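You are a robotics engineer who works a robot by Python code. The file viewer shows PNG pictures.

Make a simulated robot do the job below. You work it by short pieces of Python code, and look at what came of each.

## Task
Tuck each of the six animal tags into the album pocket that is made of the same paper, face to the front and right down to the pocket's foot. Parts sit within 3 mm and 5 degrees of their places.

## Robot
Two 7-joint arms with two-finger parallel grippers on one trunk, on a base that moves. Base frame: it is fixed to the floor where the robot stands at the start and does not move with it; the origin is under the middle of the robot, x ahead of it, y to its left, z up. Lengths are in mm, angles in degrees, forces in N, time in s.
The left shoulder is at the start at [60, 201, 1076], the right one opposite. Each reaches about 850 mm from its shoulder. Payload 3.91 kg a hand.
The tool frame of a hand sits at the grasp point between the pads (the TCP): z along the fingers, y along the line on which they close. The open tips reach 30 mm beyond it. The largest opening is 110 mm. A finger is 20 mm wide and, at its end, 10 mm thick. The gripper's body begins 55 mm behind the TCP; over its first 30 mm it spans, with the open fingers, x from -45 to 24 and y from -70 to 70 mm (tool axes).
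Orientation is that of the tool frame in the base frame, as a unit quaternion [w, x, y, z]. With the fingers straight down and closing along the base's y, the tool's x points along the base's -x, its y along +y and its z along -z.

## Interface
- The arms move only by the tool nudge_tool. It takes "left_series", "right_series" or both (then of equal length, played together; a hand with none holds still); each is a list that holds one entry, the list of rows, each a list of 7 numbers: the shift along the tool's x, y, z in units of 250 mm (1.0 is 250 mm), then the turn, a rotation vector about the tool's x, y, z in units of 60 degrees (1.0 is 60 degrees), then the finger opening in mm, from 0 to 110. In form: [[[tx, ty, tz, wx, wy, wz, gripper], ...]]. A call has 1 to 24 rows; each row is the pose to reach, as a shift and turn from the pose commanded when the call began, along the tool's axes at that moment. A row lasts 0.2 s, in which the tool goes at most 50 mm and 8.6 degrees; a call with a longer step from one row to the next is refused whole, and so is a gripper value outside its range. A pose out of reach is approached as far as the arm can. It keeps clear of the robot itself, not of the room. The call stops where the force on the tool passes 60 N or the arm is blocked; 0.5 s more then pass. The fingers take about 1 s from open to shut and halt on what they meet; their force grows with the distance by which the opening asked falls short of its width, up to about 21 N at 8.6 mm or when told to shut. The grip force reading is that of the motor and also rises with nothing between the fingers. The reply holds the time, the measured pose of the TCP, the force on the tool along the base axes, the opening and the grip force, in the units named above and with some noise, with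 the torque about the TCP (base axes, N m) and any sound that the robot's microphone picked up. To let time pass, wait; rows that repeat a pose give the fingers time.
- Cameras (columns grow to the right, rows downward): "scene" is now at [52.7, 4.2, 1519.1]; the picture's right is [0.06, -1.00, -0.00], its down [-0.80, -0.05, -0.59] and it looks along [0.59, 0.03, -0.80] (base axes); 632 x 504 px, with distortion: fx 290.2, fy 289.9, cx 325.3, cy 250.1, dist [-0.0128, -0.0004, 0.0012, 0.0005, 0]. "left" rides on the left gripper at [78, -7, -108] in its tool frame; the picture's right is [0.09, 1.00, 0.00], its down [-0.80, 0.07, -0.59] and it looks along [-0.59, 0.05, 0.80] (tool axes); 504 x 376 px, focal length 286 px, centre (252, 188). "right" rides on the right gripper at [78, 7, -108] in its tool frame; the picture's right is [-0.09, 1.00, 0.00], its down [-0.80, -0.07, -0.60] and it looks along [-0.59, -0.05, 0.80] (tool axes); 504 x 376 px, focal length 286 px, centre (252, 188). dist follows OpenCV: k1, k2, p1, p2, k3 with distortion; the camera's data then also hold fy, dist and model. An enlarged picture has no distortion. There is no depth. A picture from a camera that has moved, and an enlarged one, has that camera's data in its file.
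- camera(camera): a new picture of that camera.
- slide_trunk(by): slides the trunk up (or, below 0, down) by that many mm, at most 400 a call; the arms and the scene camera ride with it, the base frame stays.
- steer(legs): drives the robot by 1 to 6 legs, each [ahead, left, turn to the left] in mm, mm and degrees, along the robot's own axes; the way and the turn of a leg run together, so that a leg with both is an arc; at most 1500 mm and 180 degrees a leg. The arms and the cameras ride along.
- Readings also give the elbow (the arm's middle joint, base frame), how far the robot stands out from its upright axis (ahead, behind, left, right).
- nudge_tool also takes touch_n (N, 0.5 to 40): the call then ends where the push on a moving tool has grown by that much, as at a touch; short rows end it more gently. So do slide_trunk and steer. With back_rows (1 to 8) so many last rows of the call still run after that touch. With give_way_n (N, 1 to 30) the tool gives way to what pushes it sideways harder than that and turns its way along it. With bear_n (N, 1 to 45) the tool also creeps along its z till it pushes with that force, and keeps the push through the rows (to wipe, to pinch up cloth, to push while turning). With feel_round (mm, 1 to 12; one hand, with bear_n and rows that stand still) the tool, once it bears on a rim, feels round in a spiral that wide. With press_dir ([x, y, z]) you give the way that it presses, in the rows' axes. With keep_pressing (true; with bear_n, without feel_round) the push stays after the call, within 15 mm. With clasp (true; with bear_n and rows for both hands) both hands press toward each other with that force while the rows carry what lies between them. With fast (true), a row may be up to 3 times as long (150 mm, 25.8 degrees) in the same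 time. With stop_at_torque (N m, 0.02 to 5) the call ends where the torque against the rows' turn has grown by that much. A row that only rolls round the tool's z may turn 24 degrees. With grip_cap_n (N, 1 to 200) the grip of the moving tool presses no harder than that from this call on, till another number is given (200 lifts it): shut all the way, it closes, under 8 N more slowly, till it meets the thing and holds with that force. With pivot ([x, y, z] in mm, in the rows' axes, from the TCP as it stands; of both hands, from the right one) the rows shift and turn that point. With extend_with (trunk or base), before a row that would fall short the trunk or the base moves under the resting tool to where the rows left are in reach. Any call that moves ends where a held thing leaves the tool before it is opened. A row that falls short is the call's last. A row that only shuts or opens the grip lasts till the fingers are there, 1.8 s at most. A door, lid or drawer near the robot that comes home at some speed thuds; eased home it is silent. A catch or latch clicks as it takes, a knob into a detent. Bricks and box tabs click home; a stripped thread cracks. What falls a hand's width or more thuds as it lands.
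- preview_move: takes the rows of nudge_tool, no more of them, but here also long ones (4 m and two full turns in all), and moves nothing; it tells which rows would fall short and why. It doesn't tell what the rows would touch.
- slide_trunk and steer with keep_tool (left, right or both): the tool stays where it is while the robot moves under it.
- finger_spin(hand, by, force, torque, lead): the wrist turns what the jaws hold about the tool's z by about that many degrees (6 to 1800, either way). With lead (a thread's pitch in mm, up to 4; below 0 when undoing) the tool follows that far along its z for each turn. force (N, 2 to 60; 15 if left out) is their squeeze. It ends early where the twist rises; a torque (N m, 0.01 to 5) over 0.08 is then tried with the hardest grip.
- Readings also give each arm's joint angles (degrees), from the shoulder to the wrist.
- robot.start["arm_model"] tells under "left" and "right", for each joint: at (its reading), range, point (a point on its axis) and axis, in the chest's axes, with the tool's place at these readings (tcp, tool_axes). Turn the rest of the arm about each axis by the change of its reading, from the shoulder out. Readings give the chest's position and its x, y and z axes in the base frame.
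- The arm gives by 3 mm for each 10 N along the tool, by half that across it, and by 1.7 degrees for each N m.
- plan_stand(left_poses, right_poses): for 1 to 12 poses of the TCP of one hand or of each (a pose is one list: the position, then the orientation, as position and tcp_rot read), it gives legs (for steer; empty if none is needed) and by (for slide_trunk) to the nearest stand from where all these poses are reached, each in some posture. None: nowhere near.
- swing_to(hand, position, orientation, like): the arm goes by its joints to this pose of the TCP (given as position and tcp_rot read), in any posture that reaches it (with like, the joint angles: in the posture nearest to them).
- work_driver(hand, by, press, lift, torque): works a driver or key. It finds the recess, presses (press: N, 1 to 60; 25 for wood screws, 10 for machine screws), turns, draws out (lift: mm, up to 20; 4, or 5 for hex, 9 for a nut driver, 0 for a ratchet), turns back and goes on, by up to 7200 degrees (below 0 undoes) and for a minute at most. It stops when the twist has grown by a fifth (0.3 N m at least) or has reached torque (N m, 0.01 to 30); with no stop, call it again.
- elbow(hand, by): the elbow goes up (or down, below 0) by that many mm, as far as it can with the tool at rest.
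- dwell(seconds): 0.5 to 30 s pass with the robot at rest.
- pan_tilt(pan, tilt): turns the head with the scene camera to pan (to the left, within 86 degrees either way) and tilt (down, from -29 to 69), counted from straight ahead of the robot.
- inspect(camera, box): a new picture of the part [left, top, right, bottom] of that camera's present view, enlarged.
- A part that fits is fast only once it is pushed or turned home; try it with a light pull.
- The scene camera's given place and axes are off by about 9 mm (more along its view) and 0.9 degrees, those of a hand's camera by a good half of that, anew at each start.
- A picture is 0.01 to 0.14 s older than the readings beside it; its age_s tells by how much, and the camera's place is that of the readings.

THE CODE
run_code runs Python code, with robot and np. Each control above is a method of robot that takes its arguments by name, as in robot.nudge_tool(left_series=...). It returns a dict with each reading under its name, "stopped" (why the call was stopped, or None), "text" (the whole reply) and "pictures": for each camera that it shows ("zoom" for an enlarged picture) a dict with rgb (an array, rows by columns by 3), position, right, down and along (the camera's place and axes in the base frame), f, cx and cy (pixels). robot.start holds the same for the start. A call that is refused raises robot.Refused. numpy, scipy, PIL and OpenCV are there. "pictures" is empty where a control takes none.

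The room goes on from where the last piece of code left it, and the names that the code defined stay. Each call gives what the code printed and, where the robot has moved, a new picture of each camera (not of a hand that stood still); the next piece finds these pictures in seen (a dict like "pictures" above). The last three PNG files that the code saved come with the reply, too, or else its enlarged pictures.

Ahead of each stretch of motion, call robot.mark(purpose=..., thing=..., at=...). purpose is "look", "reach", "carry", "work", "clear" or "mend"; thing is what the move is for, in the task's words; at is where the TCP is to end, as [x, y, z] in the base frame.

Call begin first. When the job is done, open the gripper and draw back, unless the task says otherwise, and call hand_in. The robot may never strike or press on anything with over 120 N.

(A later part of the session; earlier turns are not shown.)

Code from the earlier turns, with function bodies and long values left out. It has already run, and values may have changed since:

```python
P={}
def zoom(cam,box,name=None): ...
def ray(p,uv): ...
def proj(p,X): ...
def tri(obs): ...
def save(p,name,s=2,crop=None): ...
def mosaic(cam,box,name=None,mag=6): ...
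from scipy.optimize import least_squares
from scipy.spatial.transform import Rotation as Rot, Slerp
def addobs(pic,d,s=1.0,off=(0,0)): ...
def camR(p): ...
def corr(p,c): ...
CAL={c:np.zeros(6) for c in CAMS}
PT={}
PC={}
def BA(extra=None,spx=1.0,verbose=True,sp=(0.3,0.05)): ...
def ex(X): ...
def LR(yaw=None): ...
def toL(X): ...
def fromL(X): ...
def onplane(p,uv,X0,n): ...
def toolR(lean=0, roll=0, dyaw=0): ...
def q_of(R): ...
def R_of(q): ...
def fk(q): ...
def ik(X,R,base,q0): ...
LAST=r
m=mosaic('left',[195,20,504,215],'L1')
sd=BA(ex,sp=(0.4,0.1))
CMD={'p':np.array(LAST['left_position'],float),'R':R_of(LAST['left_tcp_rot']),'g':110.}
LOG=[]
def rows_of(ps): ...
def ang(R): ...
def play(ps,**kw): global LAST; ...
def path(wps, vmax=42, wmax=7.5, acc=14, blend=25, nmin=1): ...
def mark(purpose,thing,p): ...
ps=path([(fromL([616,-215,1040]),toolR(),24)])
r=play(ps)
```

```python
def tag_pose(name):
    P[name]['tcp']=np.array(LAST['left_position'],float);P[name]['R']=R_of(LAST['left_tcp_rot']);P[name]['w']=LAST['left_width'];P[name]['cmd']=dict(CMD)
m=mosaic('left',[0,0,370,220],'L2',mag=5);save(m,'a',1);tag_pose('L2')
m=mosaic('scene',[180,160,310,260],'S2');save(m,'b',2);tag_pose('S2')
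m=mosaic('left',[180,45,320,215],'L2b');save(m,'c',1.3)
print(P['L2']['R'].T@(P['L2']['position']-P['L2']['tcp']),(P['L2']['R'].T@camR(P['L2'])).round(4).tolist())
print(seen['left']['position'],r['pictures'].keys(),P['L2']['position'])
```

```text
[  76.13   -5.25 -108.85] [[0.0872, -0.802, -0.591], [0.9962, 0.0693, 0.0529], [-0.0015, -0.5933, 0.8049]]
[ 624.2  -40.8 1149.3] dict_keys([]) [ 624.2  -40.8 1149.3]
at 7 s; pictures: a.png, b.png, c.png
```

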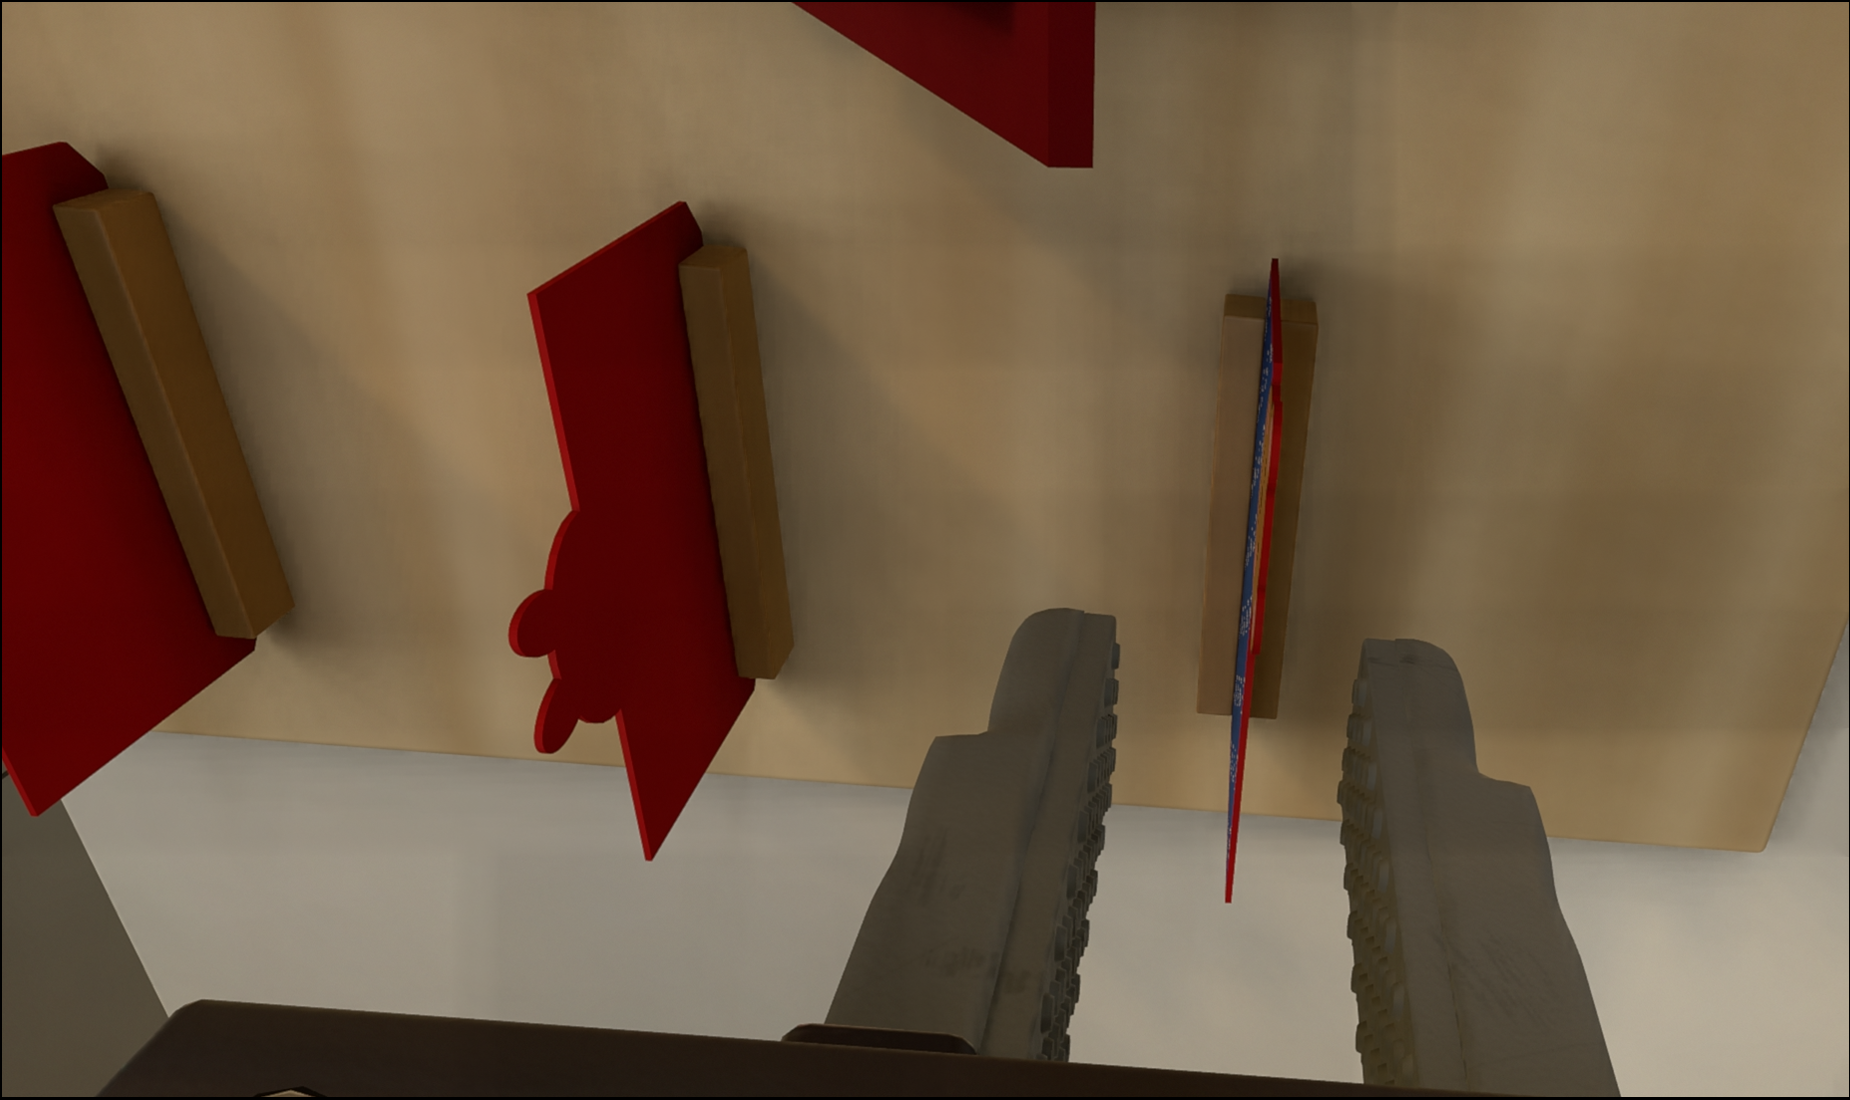

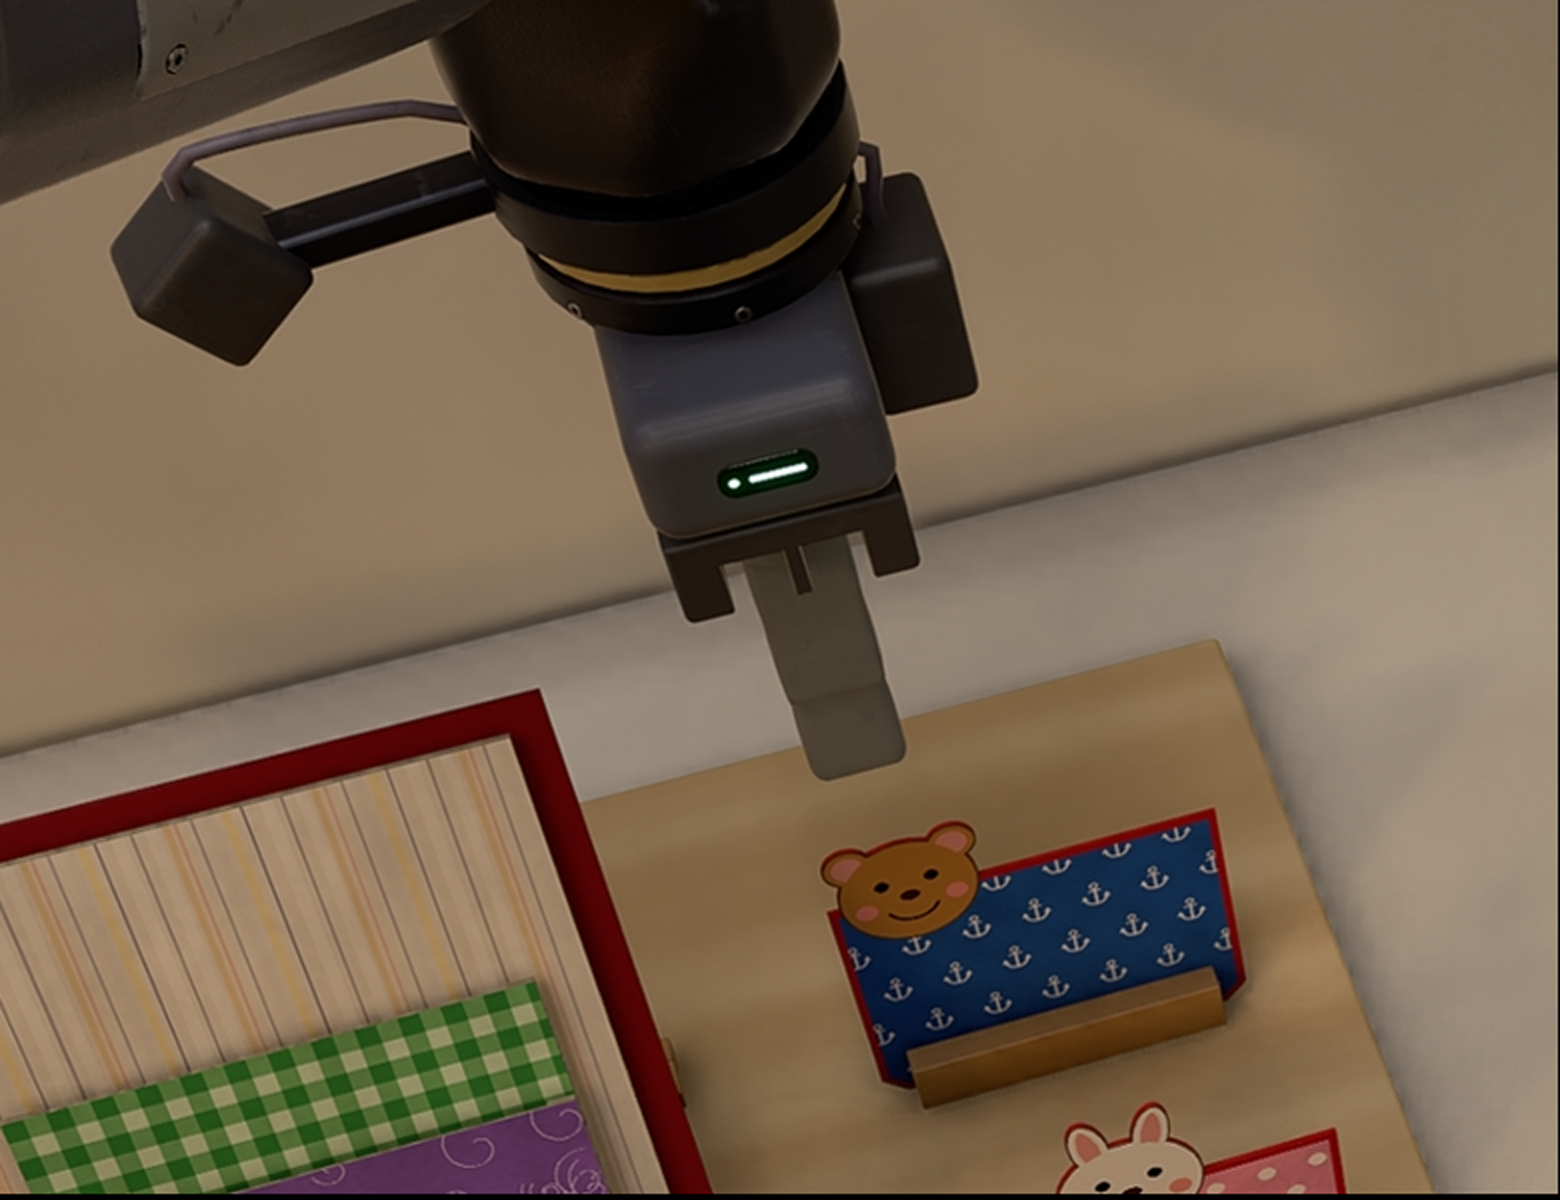

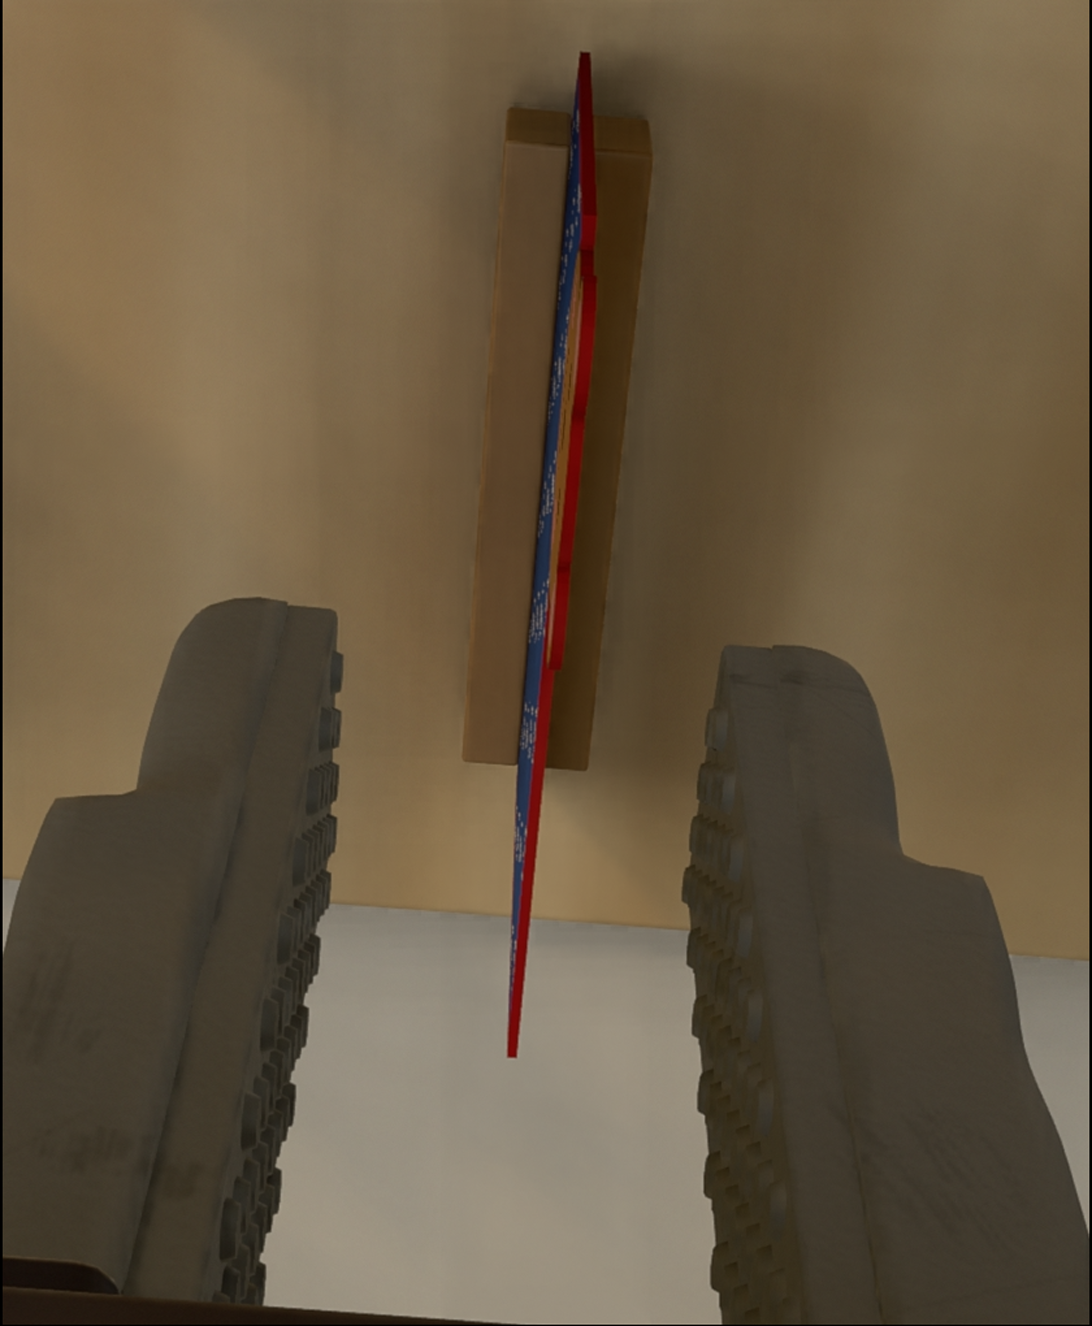

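```python
c=robot.camera(camera='left');print(c.keys(),c['text'])
s0=robot.start;R0_=R_of(s0['left_tcp_rot']);print(R0_.T@(s0['pictures']['left']['position']-s0['left_position']),(R0_.T@camR(s0['pictures']['left'])).round(4).tolist())
R1_=R_of([-0.001,0.128,0.992,0.002]);print(R1_.T@(P['L1']['position']-[406.1,-179.3,1275.1]),(R1_.T@camR(P['L1'])).round(4).tolist())
print(CMD['R'].T@(P['L2']['position']-CMD['p']),(CMD['R'].T@camR(P['L2'])).round(4).tolist())
addobs('L2',dict(rabTL=(535,292),rabTR=(652,860),rabCL=(682,202),rabCR=(753,690),chickTR=(39,815),chickCL=(62,142),chickCR=(252,651),bearTR=(1231,902),bearCL=(1275,259),bearTL=(1283,363),boardBR=(1763,852),covTR=(1093,168)))
addobs('S2',dict(covTR=(539,688),pgRTR=(510,738),grnTR=(535,982),bearTR=(1215,809),bearTL=(827,913),bearEL=(881,888),bearER=(931,874.5),bearCL=(881,1081),bearCR=(1245,981),boardBR=(1217,638),rabTR=(1337,1129),rabER=(1154,1172),rabEL=(1102,1187)),s=2)
sd=BA(ex,sp=(0.4,0.1))
for k in ('bearTL','bearTR','bearCL','bearCR','rabTL','frogTL','blueTL','blueTR','grnTL','grnTR','covTR'):print(k,toL(PT[k]),sd[k])
```

```text
dict_keys(['stopped', 'text', 'taken', 'pictures']) taken
[  75.2   -6.5 -108.1] [[0.0895, -0.8011, -0.5917], [0.996, 0.0726, 0.0523], [0.001, -0.594, 0.8044]]
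[  76.09   -6.15 -110.13] [[0.0875, -0.8013, -0.5919], [0.9962, 0.0716, 0.0503], [0.0021, -0.594, 0.8045]]
[  77.59   -5.75 -109.3 ] [[0.0839, -0.7979, -0.5969], [0.9965, 0.0662, 0.0516], [-0.0017, -0.5991, 0.8006]]
scene [ 6.19  4.04 -8.75  0.82 -0.08 -0.  ] +- [1.01 2.17 2.81 0.11 0.1  0.12]
left [ 2.35  6.52 -2.64 -0.42 -0.05 -0.27] +- [0.73 2.01 2.71 0.1  0.1  0.12]
right [-4.54 -1.92 10.86 -0.04  0.09 -0.03] +- [0.95 1.98 2.7  0.13 0.13 0.14]
S0 rms 0.52 [ 0.1  -0.13  0.11  0.03 -0.02  0.01] []
L0 rms 0.61 [ 0.17  0.01 -0.07 -0.    0.04  0.08] []
R0 rms 0.61 [-0.06 -0.03  0.05 -0.    0.01 -0.  ] []
S1 rms 0.59 [-0.09  0.14 -0.17  0.01  0.01 -0.03] []
L1 rms 0.56 [-0.11  0.01  0.15  0.01 -0.07  0.01] []
L2 rms 0.32 [-0.02  0.06 -0.11 -0.04  0.03 -0.13] []
S2 rms 0.45 [ 0.03  0.01  0.04 -0.02  0.01  0.02] []
bearTL [ 620.76 -198.79  941.81] [0.8  0.92 3.3 ]
bearTR [ 620.71 -294.67  941.82] [0.82 0.86 3.3 ]
bearCL [ 620.05 -198.88  875.64] [0.86 0.93 3.37]
bearCR [ 619.79 -294.41  875.24] [1.41 0.89 3.62]
rabTL [ 515.82 -198.75  941.99] [0.69 0.82 3.27]
frogTL [409.72 271.67 941.92] [1.31 1.43 3.31]
blueTL [ 570.26  114.43 1000.46] [1.51 1.23 3.48]
blueTR [ 570.36    4.54 1000.34] [1.07 1.01 3.33]
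grnTL [ 570.62  -27.52 1000.12] [0.97 0.98 3.31]
grnTR [ 571.13 -137.92  999.65] [0.97 0.89 3.33]
covTR [ 603.28 -158.01 1051.75] [0.72 0.95 3.26]
at 7 s; pictures: none, as the robot has not moved
```

```python
RTC0=R0_.T@camR(s0['pictures']['left'])
def toolcam(p,c=None,dr=None):
    q=dict(p);R=RTC0@Rot.from_rotvec(np.radians(TC['r'] if dr is None else dr)).as_matrix()
    q['position']=np.array(TC['p'] if c is None else c);q['right'],q['down'],q['along']=R.T;return q
FO=[('L0',(570/.8,464/.8),1,-1,110),('L0',(1397/.8,539/.8),1,1,110),('L0',(588/.8,598/.8),-1,-1,110),('L0',(1360/.8,657/.8),-1,1,110),('L1',(927,688),1,1,110),('L1',(869,864),-1,1,110),
('L2',(1116,616),1,-1,None),('L2',(1364,639),1,1,None),('L2b',(337/1.3,609/1.3),1,-1,None),('L2b',(723/1.3,645/1.3),1,1,None)]
def f(x):
    r=[]
    for pc,uv,sx,sy,w in FO:
        w=x[8] if w is None else w
        r+=list(proj(toolcam(P[pc],x[:3],x[3:6]),[sx*x[7],sy*(w/2+x[6]),30])-uv)
    return np.concatenate([np.array(r)/1.5,(x[3:6]-CAL['left'][3:])/0.1,[(x[6]-0.8)/0.5,(x[7]-10)/0.5,(x[8]-24.2)/0.6]])
s=least_squares(f,[72,-3,-115,0,0,0,0.5,10,24]);print(s.x,s.fun)
TC={'p':s.x[:3],'r':s.x[3:6]}
def tool_from(pc):
    # true tool pose from a fitted camera pose
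    Rc=camR(pc);R=Rc@camR(toolcam(pc)).T;return pc['position']-R@TC['p'],R
p,R=tool_from(PC['L2']);print(toL(p),ang(R))
for k in ('bearTL','bearTR','bearCL','bearCR','bearEL','bearER'):print(k,R.T@(PT[k]-p))
p,R=tool_from(PC['L0']);print(p,s0['left_position'])
p,R=tool_from(PC['L1']);print(p,[406.1,-179.3,1275.1])
```

```text
[  75.52   -3.45 -114.03   -0.42   -0.01   -0.2     1.18    9.78   24.52] [ 0.    1.    1.06 -1.12  0.6  -2.7  -0.7   0.58  0.27 -1.01 -0.18  1.69 -0.19  0.51 -0.46 -0.38 -0.25  1.11 -0.12 -0.02  0.01  0.36  0.71  0.76
 -0.44  0.54]
[ 616.23 -217.16 1041.96] [-0.17 -0.07 -0.4 ]
bearTL [ 19.1    4.37 100.02]
bearTR [-76.78   4.59 100.68]
bearCL [ 19.47   3.58 166.18]
bearCR [-76.06   3.6  167.26]
bearEL [ 5.23  3.92 95.87]
bearER [-7.    3.58 95.55]
[ 362.93  112.8  1216.93] [359.2, 113.0, 1216.8]
[ 408.84 -180.72 1277.06] [406.1, -179.3, 1275.1]
at 7 s; pictures: none, as the robot has not moved
```

```python
r=play(path([(fromL([619.7,-215.5,972]),toolR(),14)],acc=10))
```

```text
t 8.5 cmd [ 619.7 -215.5  972. ] [0. 0. 0.] meas [ 618.02 -217.29  973.4 ] [-0.19  0.1  -0.24] F [-0.05 -0.3   0.  ] w 13.2 0.1 q [1.5, 48.5, -0.5, 75.0, -23.1, 58.0, -55.6]
{"left joints allow a turn about the tool's z of": [130.0, -270.0]}
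at 9 s; pictures: scene, left
```

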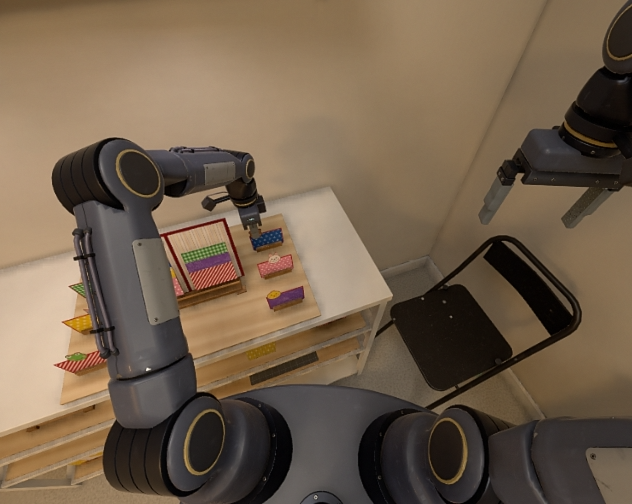

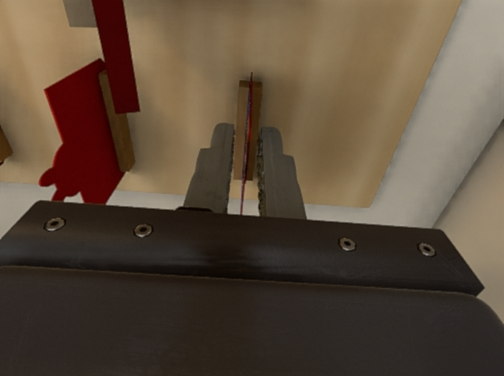

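```python
m=mosaic('left',[0,0,400,270],'L3',mag=4);save(m,'a',1);tag_pose('L3')
m=mosaic('scene',[205,185,310,269],'S3');save(m,'b',2);tag_pose('S3')
print(CMD['R'].T@(P['L3']['position']-CMD['p']),P['L3']['R'].T@(P['L3']['position']-P['L3']['tcp']))
```

```text
[  76.46   -6.16 -108.7 ] [  77.79   -4.93 -107.61]
at 9 s; pictures: a.png, b.png
```

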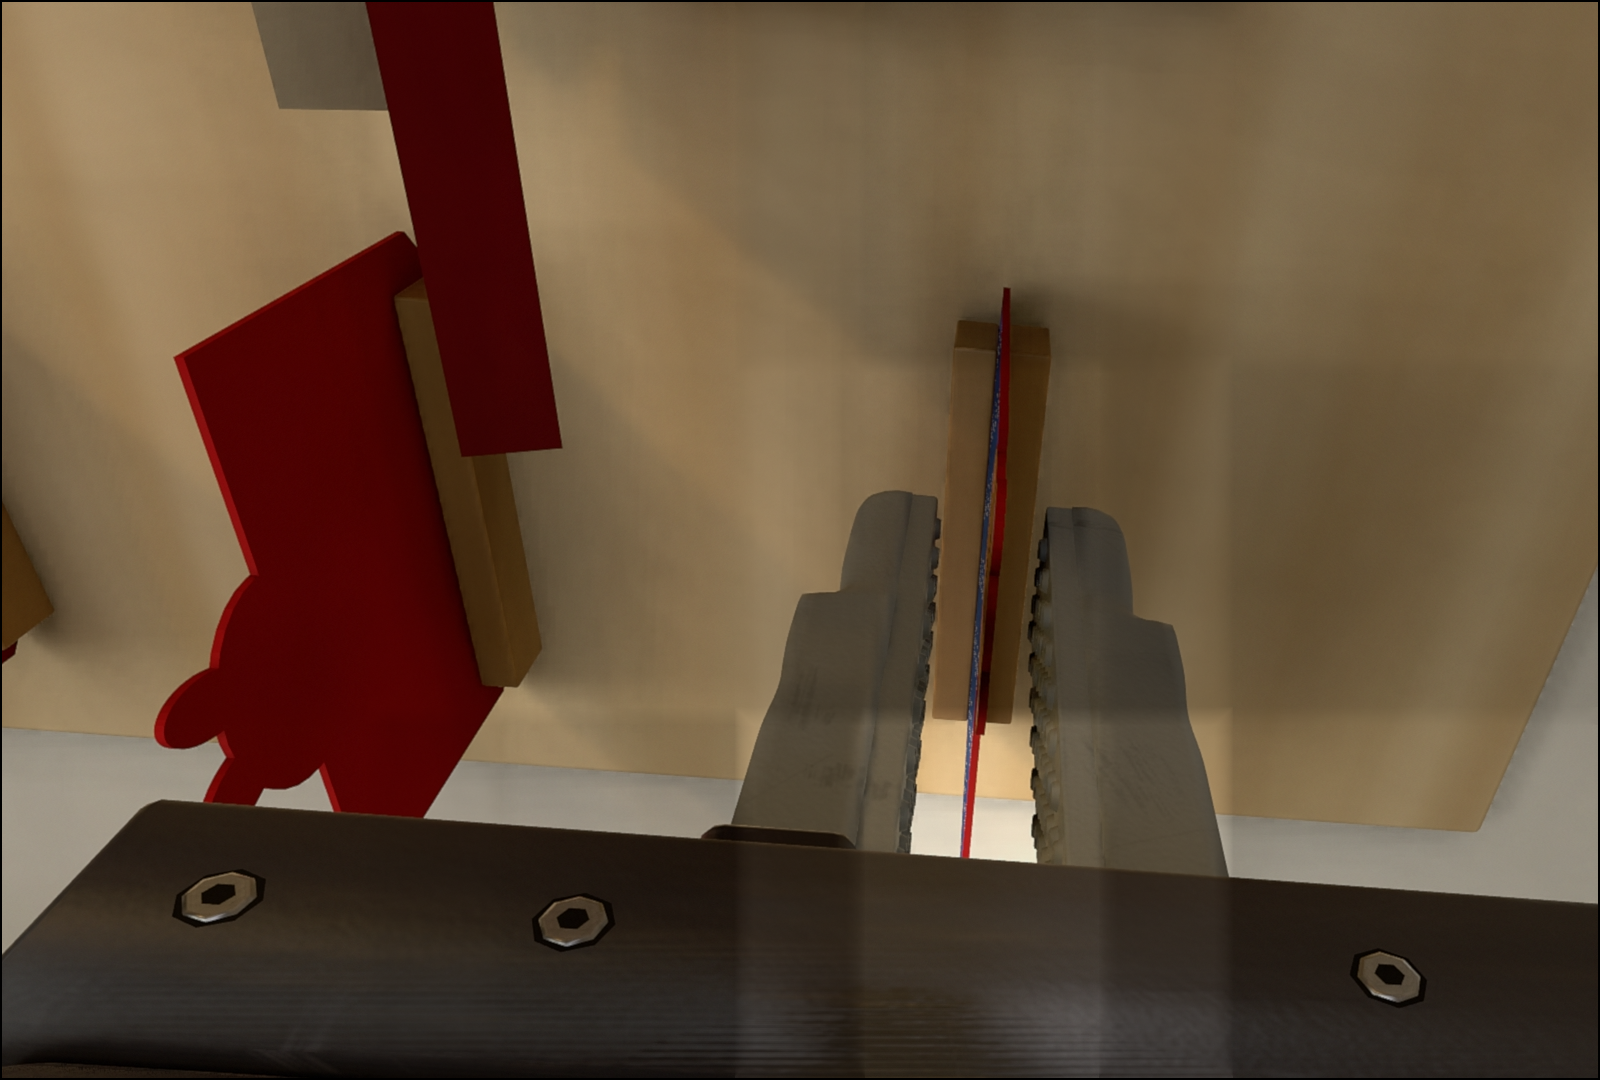

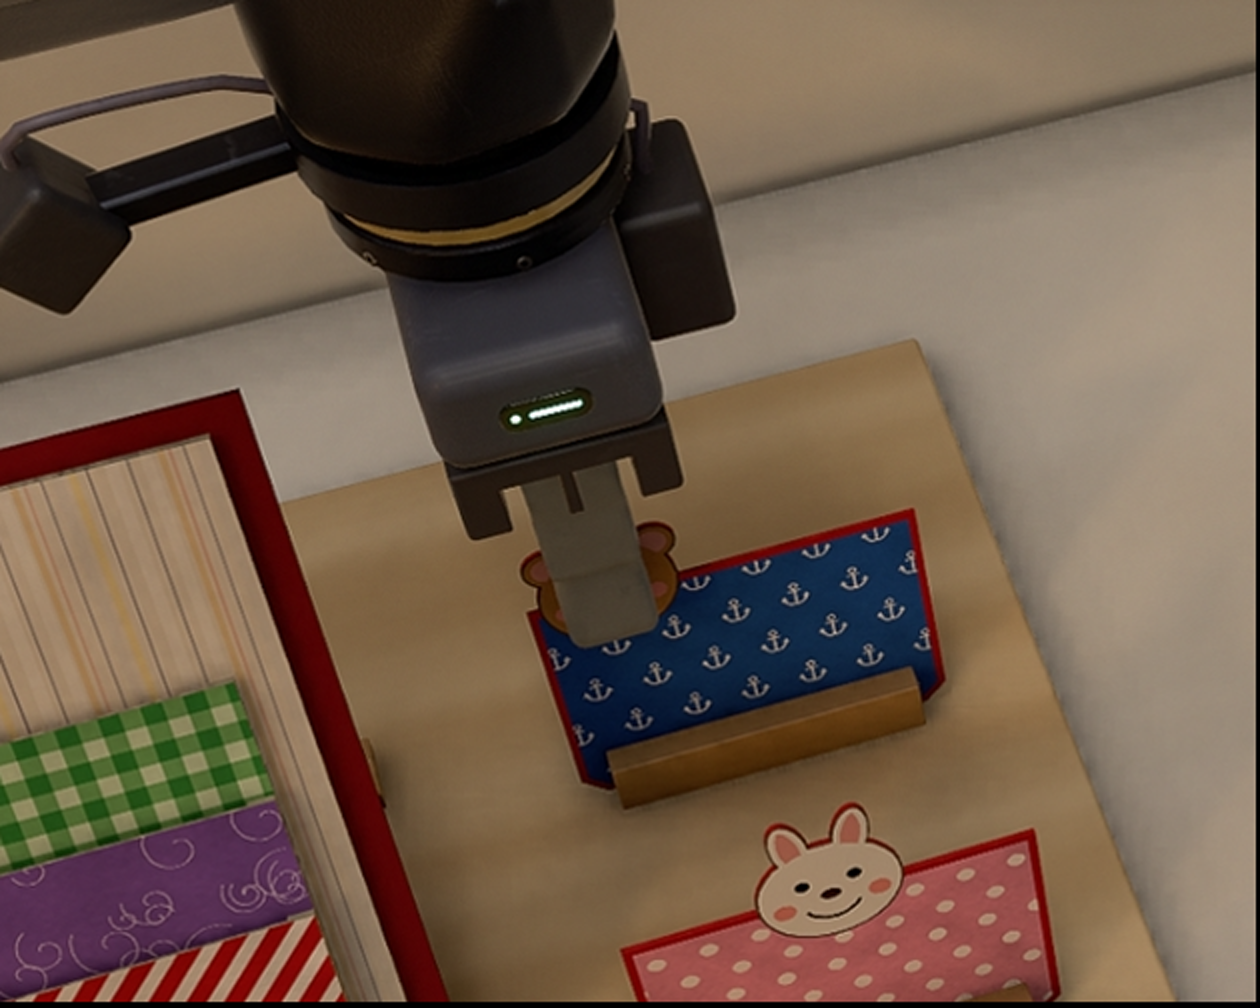

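```python
p0=fromL([620.0,-215.5,972])
r=play([(p0,toolR(),8),(p0,toolR(),4),(p0,toolR(),0),(p0,toolR(),0),(p0,toolR(),0)])
print(r['text'])
m=mosaic('left',[180,45,320,215],'L4');save(m,'a',1.3);tag_pose('L4')
```

```text
t 11.1 cmd [ 620.  -215.5  972. ] [0. 0. 0.] meas [ 619.19 -216.26  972.3 ] [-0.19  0.01 -0.16] F [0.16 0.38 0.3 ] w 0.3 20.7 q [1.4, 48.5, -0.6, 74.9, -23.1, 58.1, -55.5]
{'left_mean force': [0.25, 0.45, -0.01], 'right_mean force': [-0.28, 0.0, -0.07], "left joints allow a turn about the tool's z of": [130.0, -270.0]}
clock: 11.1
left_position: [645.3, -117.3, 972.3]
left_tcp_rot: [0.001, 0.651, 0.759, -0.001]
left_ft_force: [0.1, 0.4, 0.3]
left_mean force: [0.25, 0.45, -0.01]
left_torque: [0.05, -0.04, 0.03]
left_width: 0.3
left_finger_force: 20.7
left_joint angles: [1.4, 48.5, -0.6, 74.9, -23.1, 58.1, -55.5]
left_elbow: [404.1, 0.3, 1343.7]
right_position: [297.8, -552.5, 1300.8]
right_tcp_rot: [0.0, 0.129, 0.992, -0.001]
right_ft_force: [0.3, -0.5, -0.7]
right_mean force: [-0.28, 0.0, -0.07]
right_torque: [-0.01, -0.04, -0.01]
right_width: 109.8
right_finger_force: 0.1
right_joint angles: [10.8, -3.0, 20.8, 86.2, -19.1, 99.6, 7.3]
right_elbow: [-12.7, -512.0, 1454.3]
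left joints allow a turn about the tool's z of: [130.0, -270.0]
trunk travel left (down, up): [-579.0, 11.0]
robot x, y, heading: [27.7, -195.2, -15.0]
stands out: [637.0, 287.0, 349.0, 379.0]
chest position: [32.3, -197.6, 1134.7]
chest axes: [[0.9668, -0.2554, -0.0019], [0.2554, 0.9668, 0.0001], [0.0018, -0.0006, 1.0]]
head pan, tilt: [3.3, 53.5]
at 11 s; pictures: scene, left, a.png
```

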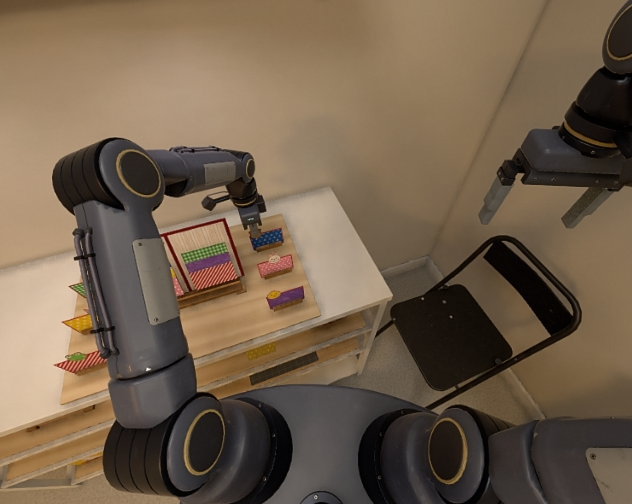

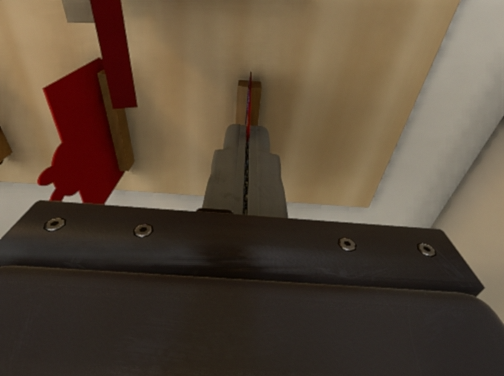

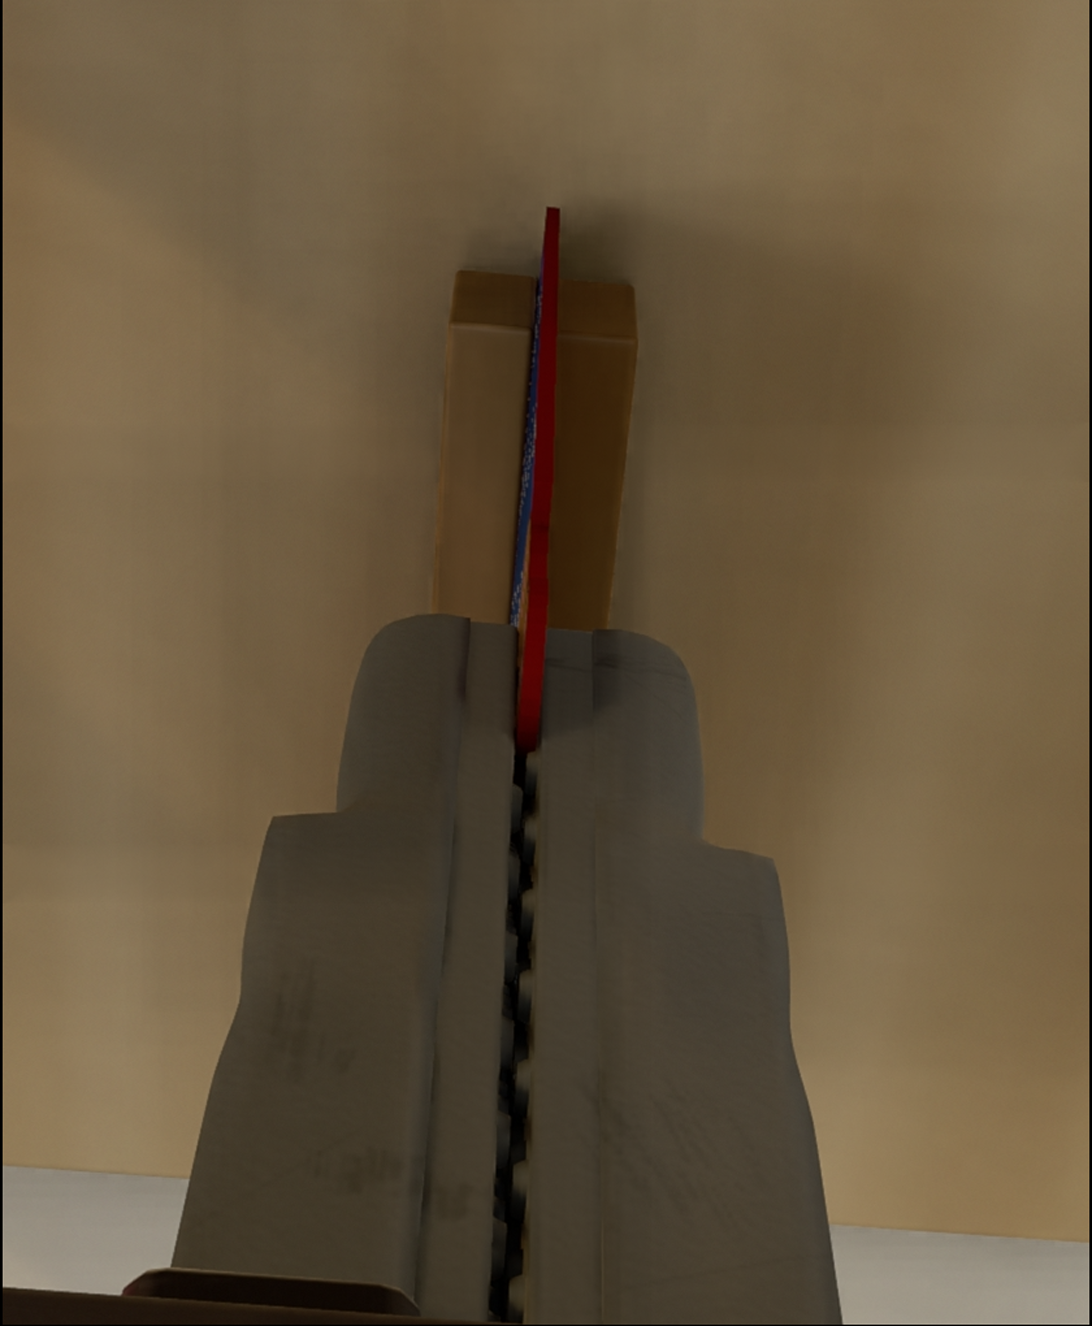

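```python
ALPHA=26.0
def sv(): return np.array([np.sin(np.radians(ALPHA)),0,np.cos(np.radians(ALPHA))])
def nv(): return np.array([-np.cos(np.radians(ALPHA)),0,np.sin(np.radians(ALPHA))])
LIP={k:(toL(PT[k+'TL'])+toL(PT[k+'TR']))/2 for k in('blue','yel','pink','grn','pur','red')};print(LIP)
FOOT=np.array([-28.5,0,104.])
def fpose(k,s,n,lean,dv=0,roll=0,dyaw=0,g=0):
    R=toolR(lean,roll,dyaw);return fromL(LIP[k]+s*sv()+n*nv()+[0,dv,0])-R@FOOT,R,g
hov=fpose('blue',14,6,21)
wps=[(fromL([620,-215.5,1020]),toolR(),0),(fromL([590,-205,1122]),toolR(15),0),fpose('blue',16,16,21,dv=-30),hov]
ps=path(wps,blend=[25,45,25],acc=10)
for p,R,g in ps:print(toL(p),toL(p+R@FOOT))
print(robot.preview_move(left_series=[rows_of(ps)])['text'])
mark('carry','bear tag to the blue anchor pocket',hov[0])
r=play(ps)
```

```text
{'blue': array([ 570.31,   59.48, 1000.4 ]), 'yel': array([556.25,  59.41, 976.38]), 'pink': array([542.12,  59.58, 951.8 ]), 'grn': array([570.88, -82.72, 999.89]), 'pur': array([556.73, -82.51, 975.75]), 'red': array([541.65, -82.63, 951.74])}
[ 620.   -215.5   977.89] [ 620.   -244.    873.89]
[ 620.  -215.5  993.6] [ 620.  -244.   889.6]
[ 618.36 -214.93 1018.87] [ 616.88 -243.43  914.88]
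[ 610.32 -212.11 1052.92] [ 601.54 -240.61  949.29]
[ 599.08 -207.09 1091.26] [ 580.12 -235.59  989.  ]
[ 592.55 -188.8  1115.35] [ 566.63 -217.3  1014.63]
[ 591.99 -153.68 1121.39] [ 563.03 -182.18 1021.51]
[ 593.59 -112.47 1120.9 ] [ 562.99 -140.97 1021.51]
[ 595.2   -71.26 1120.42] [ 562.97  -99.76 1021.54]
[ 596.8   -30.05 1119.93] [ 562.95  -58.55 1021.59]
[ 598.4    11.15 1119.44] [ 562.94  -17.35 1021.67]
[ 600.07   45.41 1118.75] [ 563.34   16.91 1021.45]
[ 603.66   69.3  1116.23] [ 566.46   40.8  1019.11]
[ 607.07   83.33 1113.66] [ 569.8    54.83 1016.57]
[ 608.33   87.98 1112.7 ] [ 571.06   59.48 1015.61]
every row is in reach
t 15.1 cmd [ 608.33   87.98 1112.7 ] [-0. 21.  0.] meas [ 607.66   87.83 1111.4 ] [ 0.01 21.36 -0.21] F [ 0.06  0.4  -0.4 ] w 0.3 20.2 q [28.8, 37.3, -2.4, 51.7, -17.7, 102.0, -95.8]
{"left joints allow a turn about the tool's z of": [80.0, -290.0]}
at 15 s; pictures: scene, left
```

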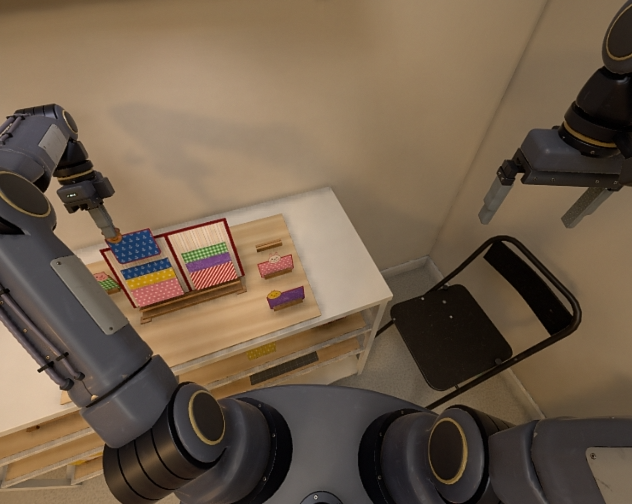

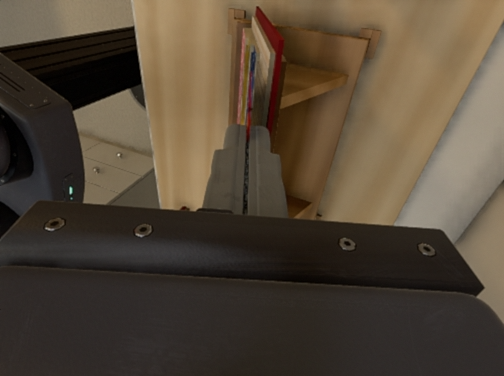

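```python
def lookL(name,box=[208,0,292,140],s=2,fn='a',crop=None):
    m=mosaic('left',box,name);tag_pose(name);save(m,fn,s,crop);return m
def lookS(name,box,s=2,fn='b'):
    m=mosaic('scene',box,name);tag_pose(name);save(m,fn,s);return m
lookL('L5',s=2);lookS('S5',[90,210,195,315])
save(P['L5'],'c',4,[170,260,370,600])
```

```text
at 15 s; pictures: a.png, b.png, c.png
```

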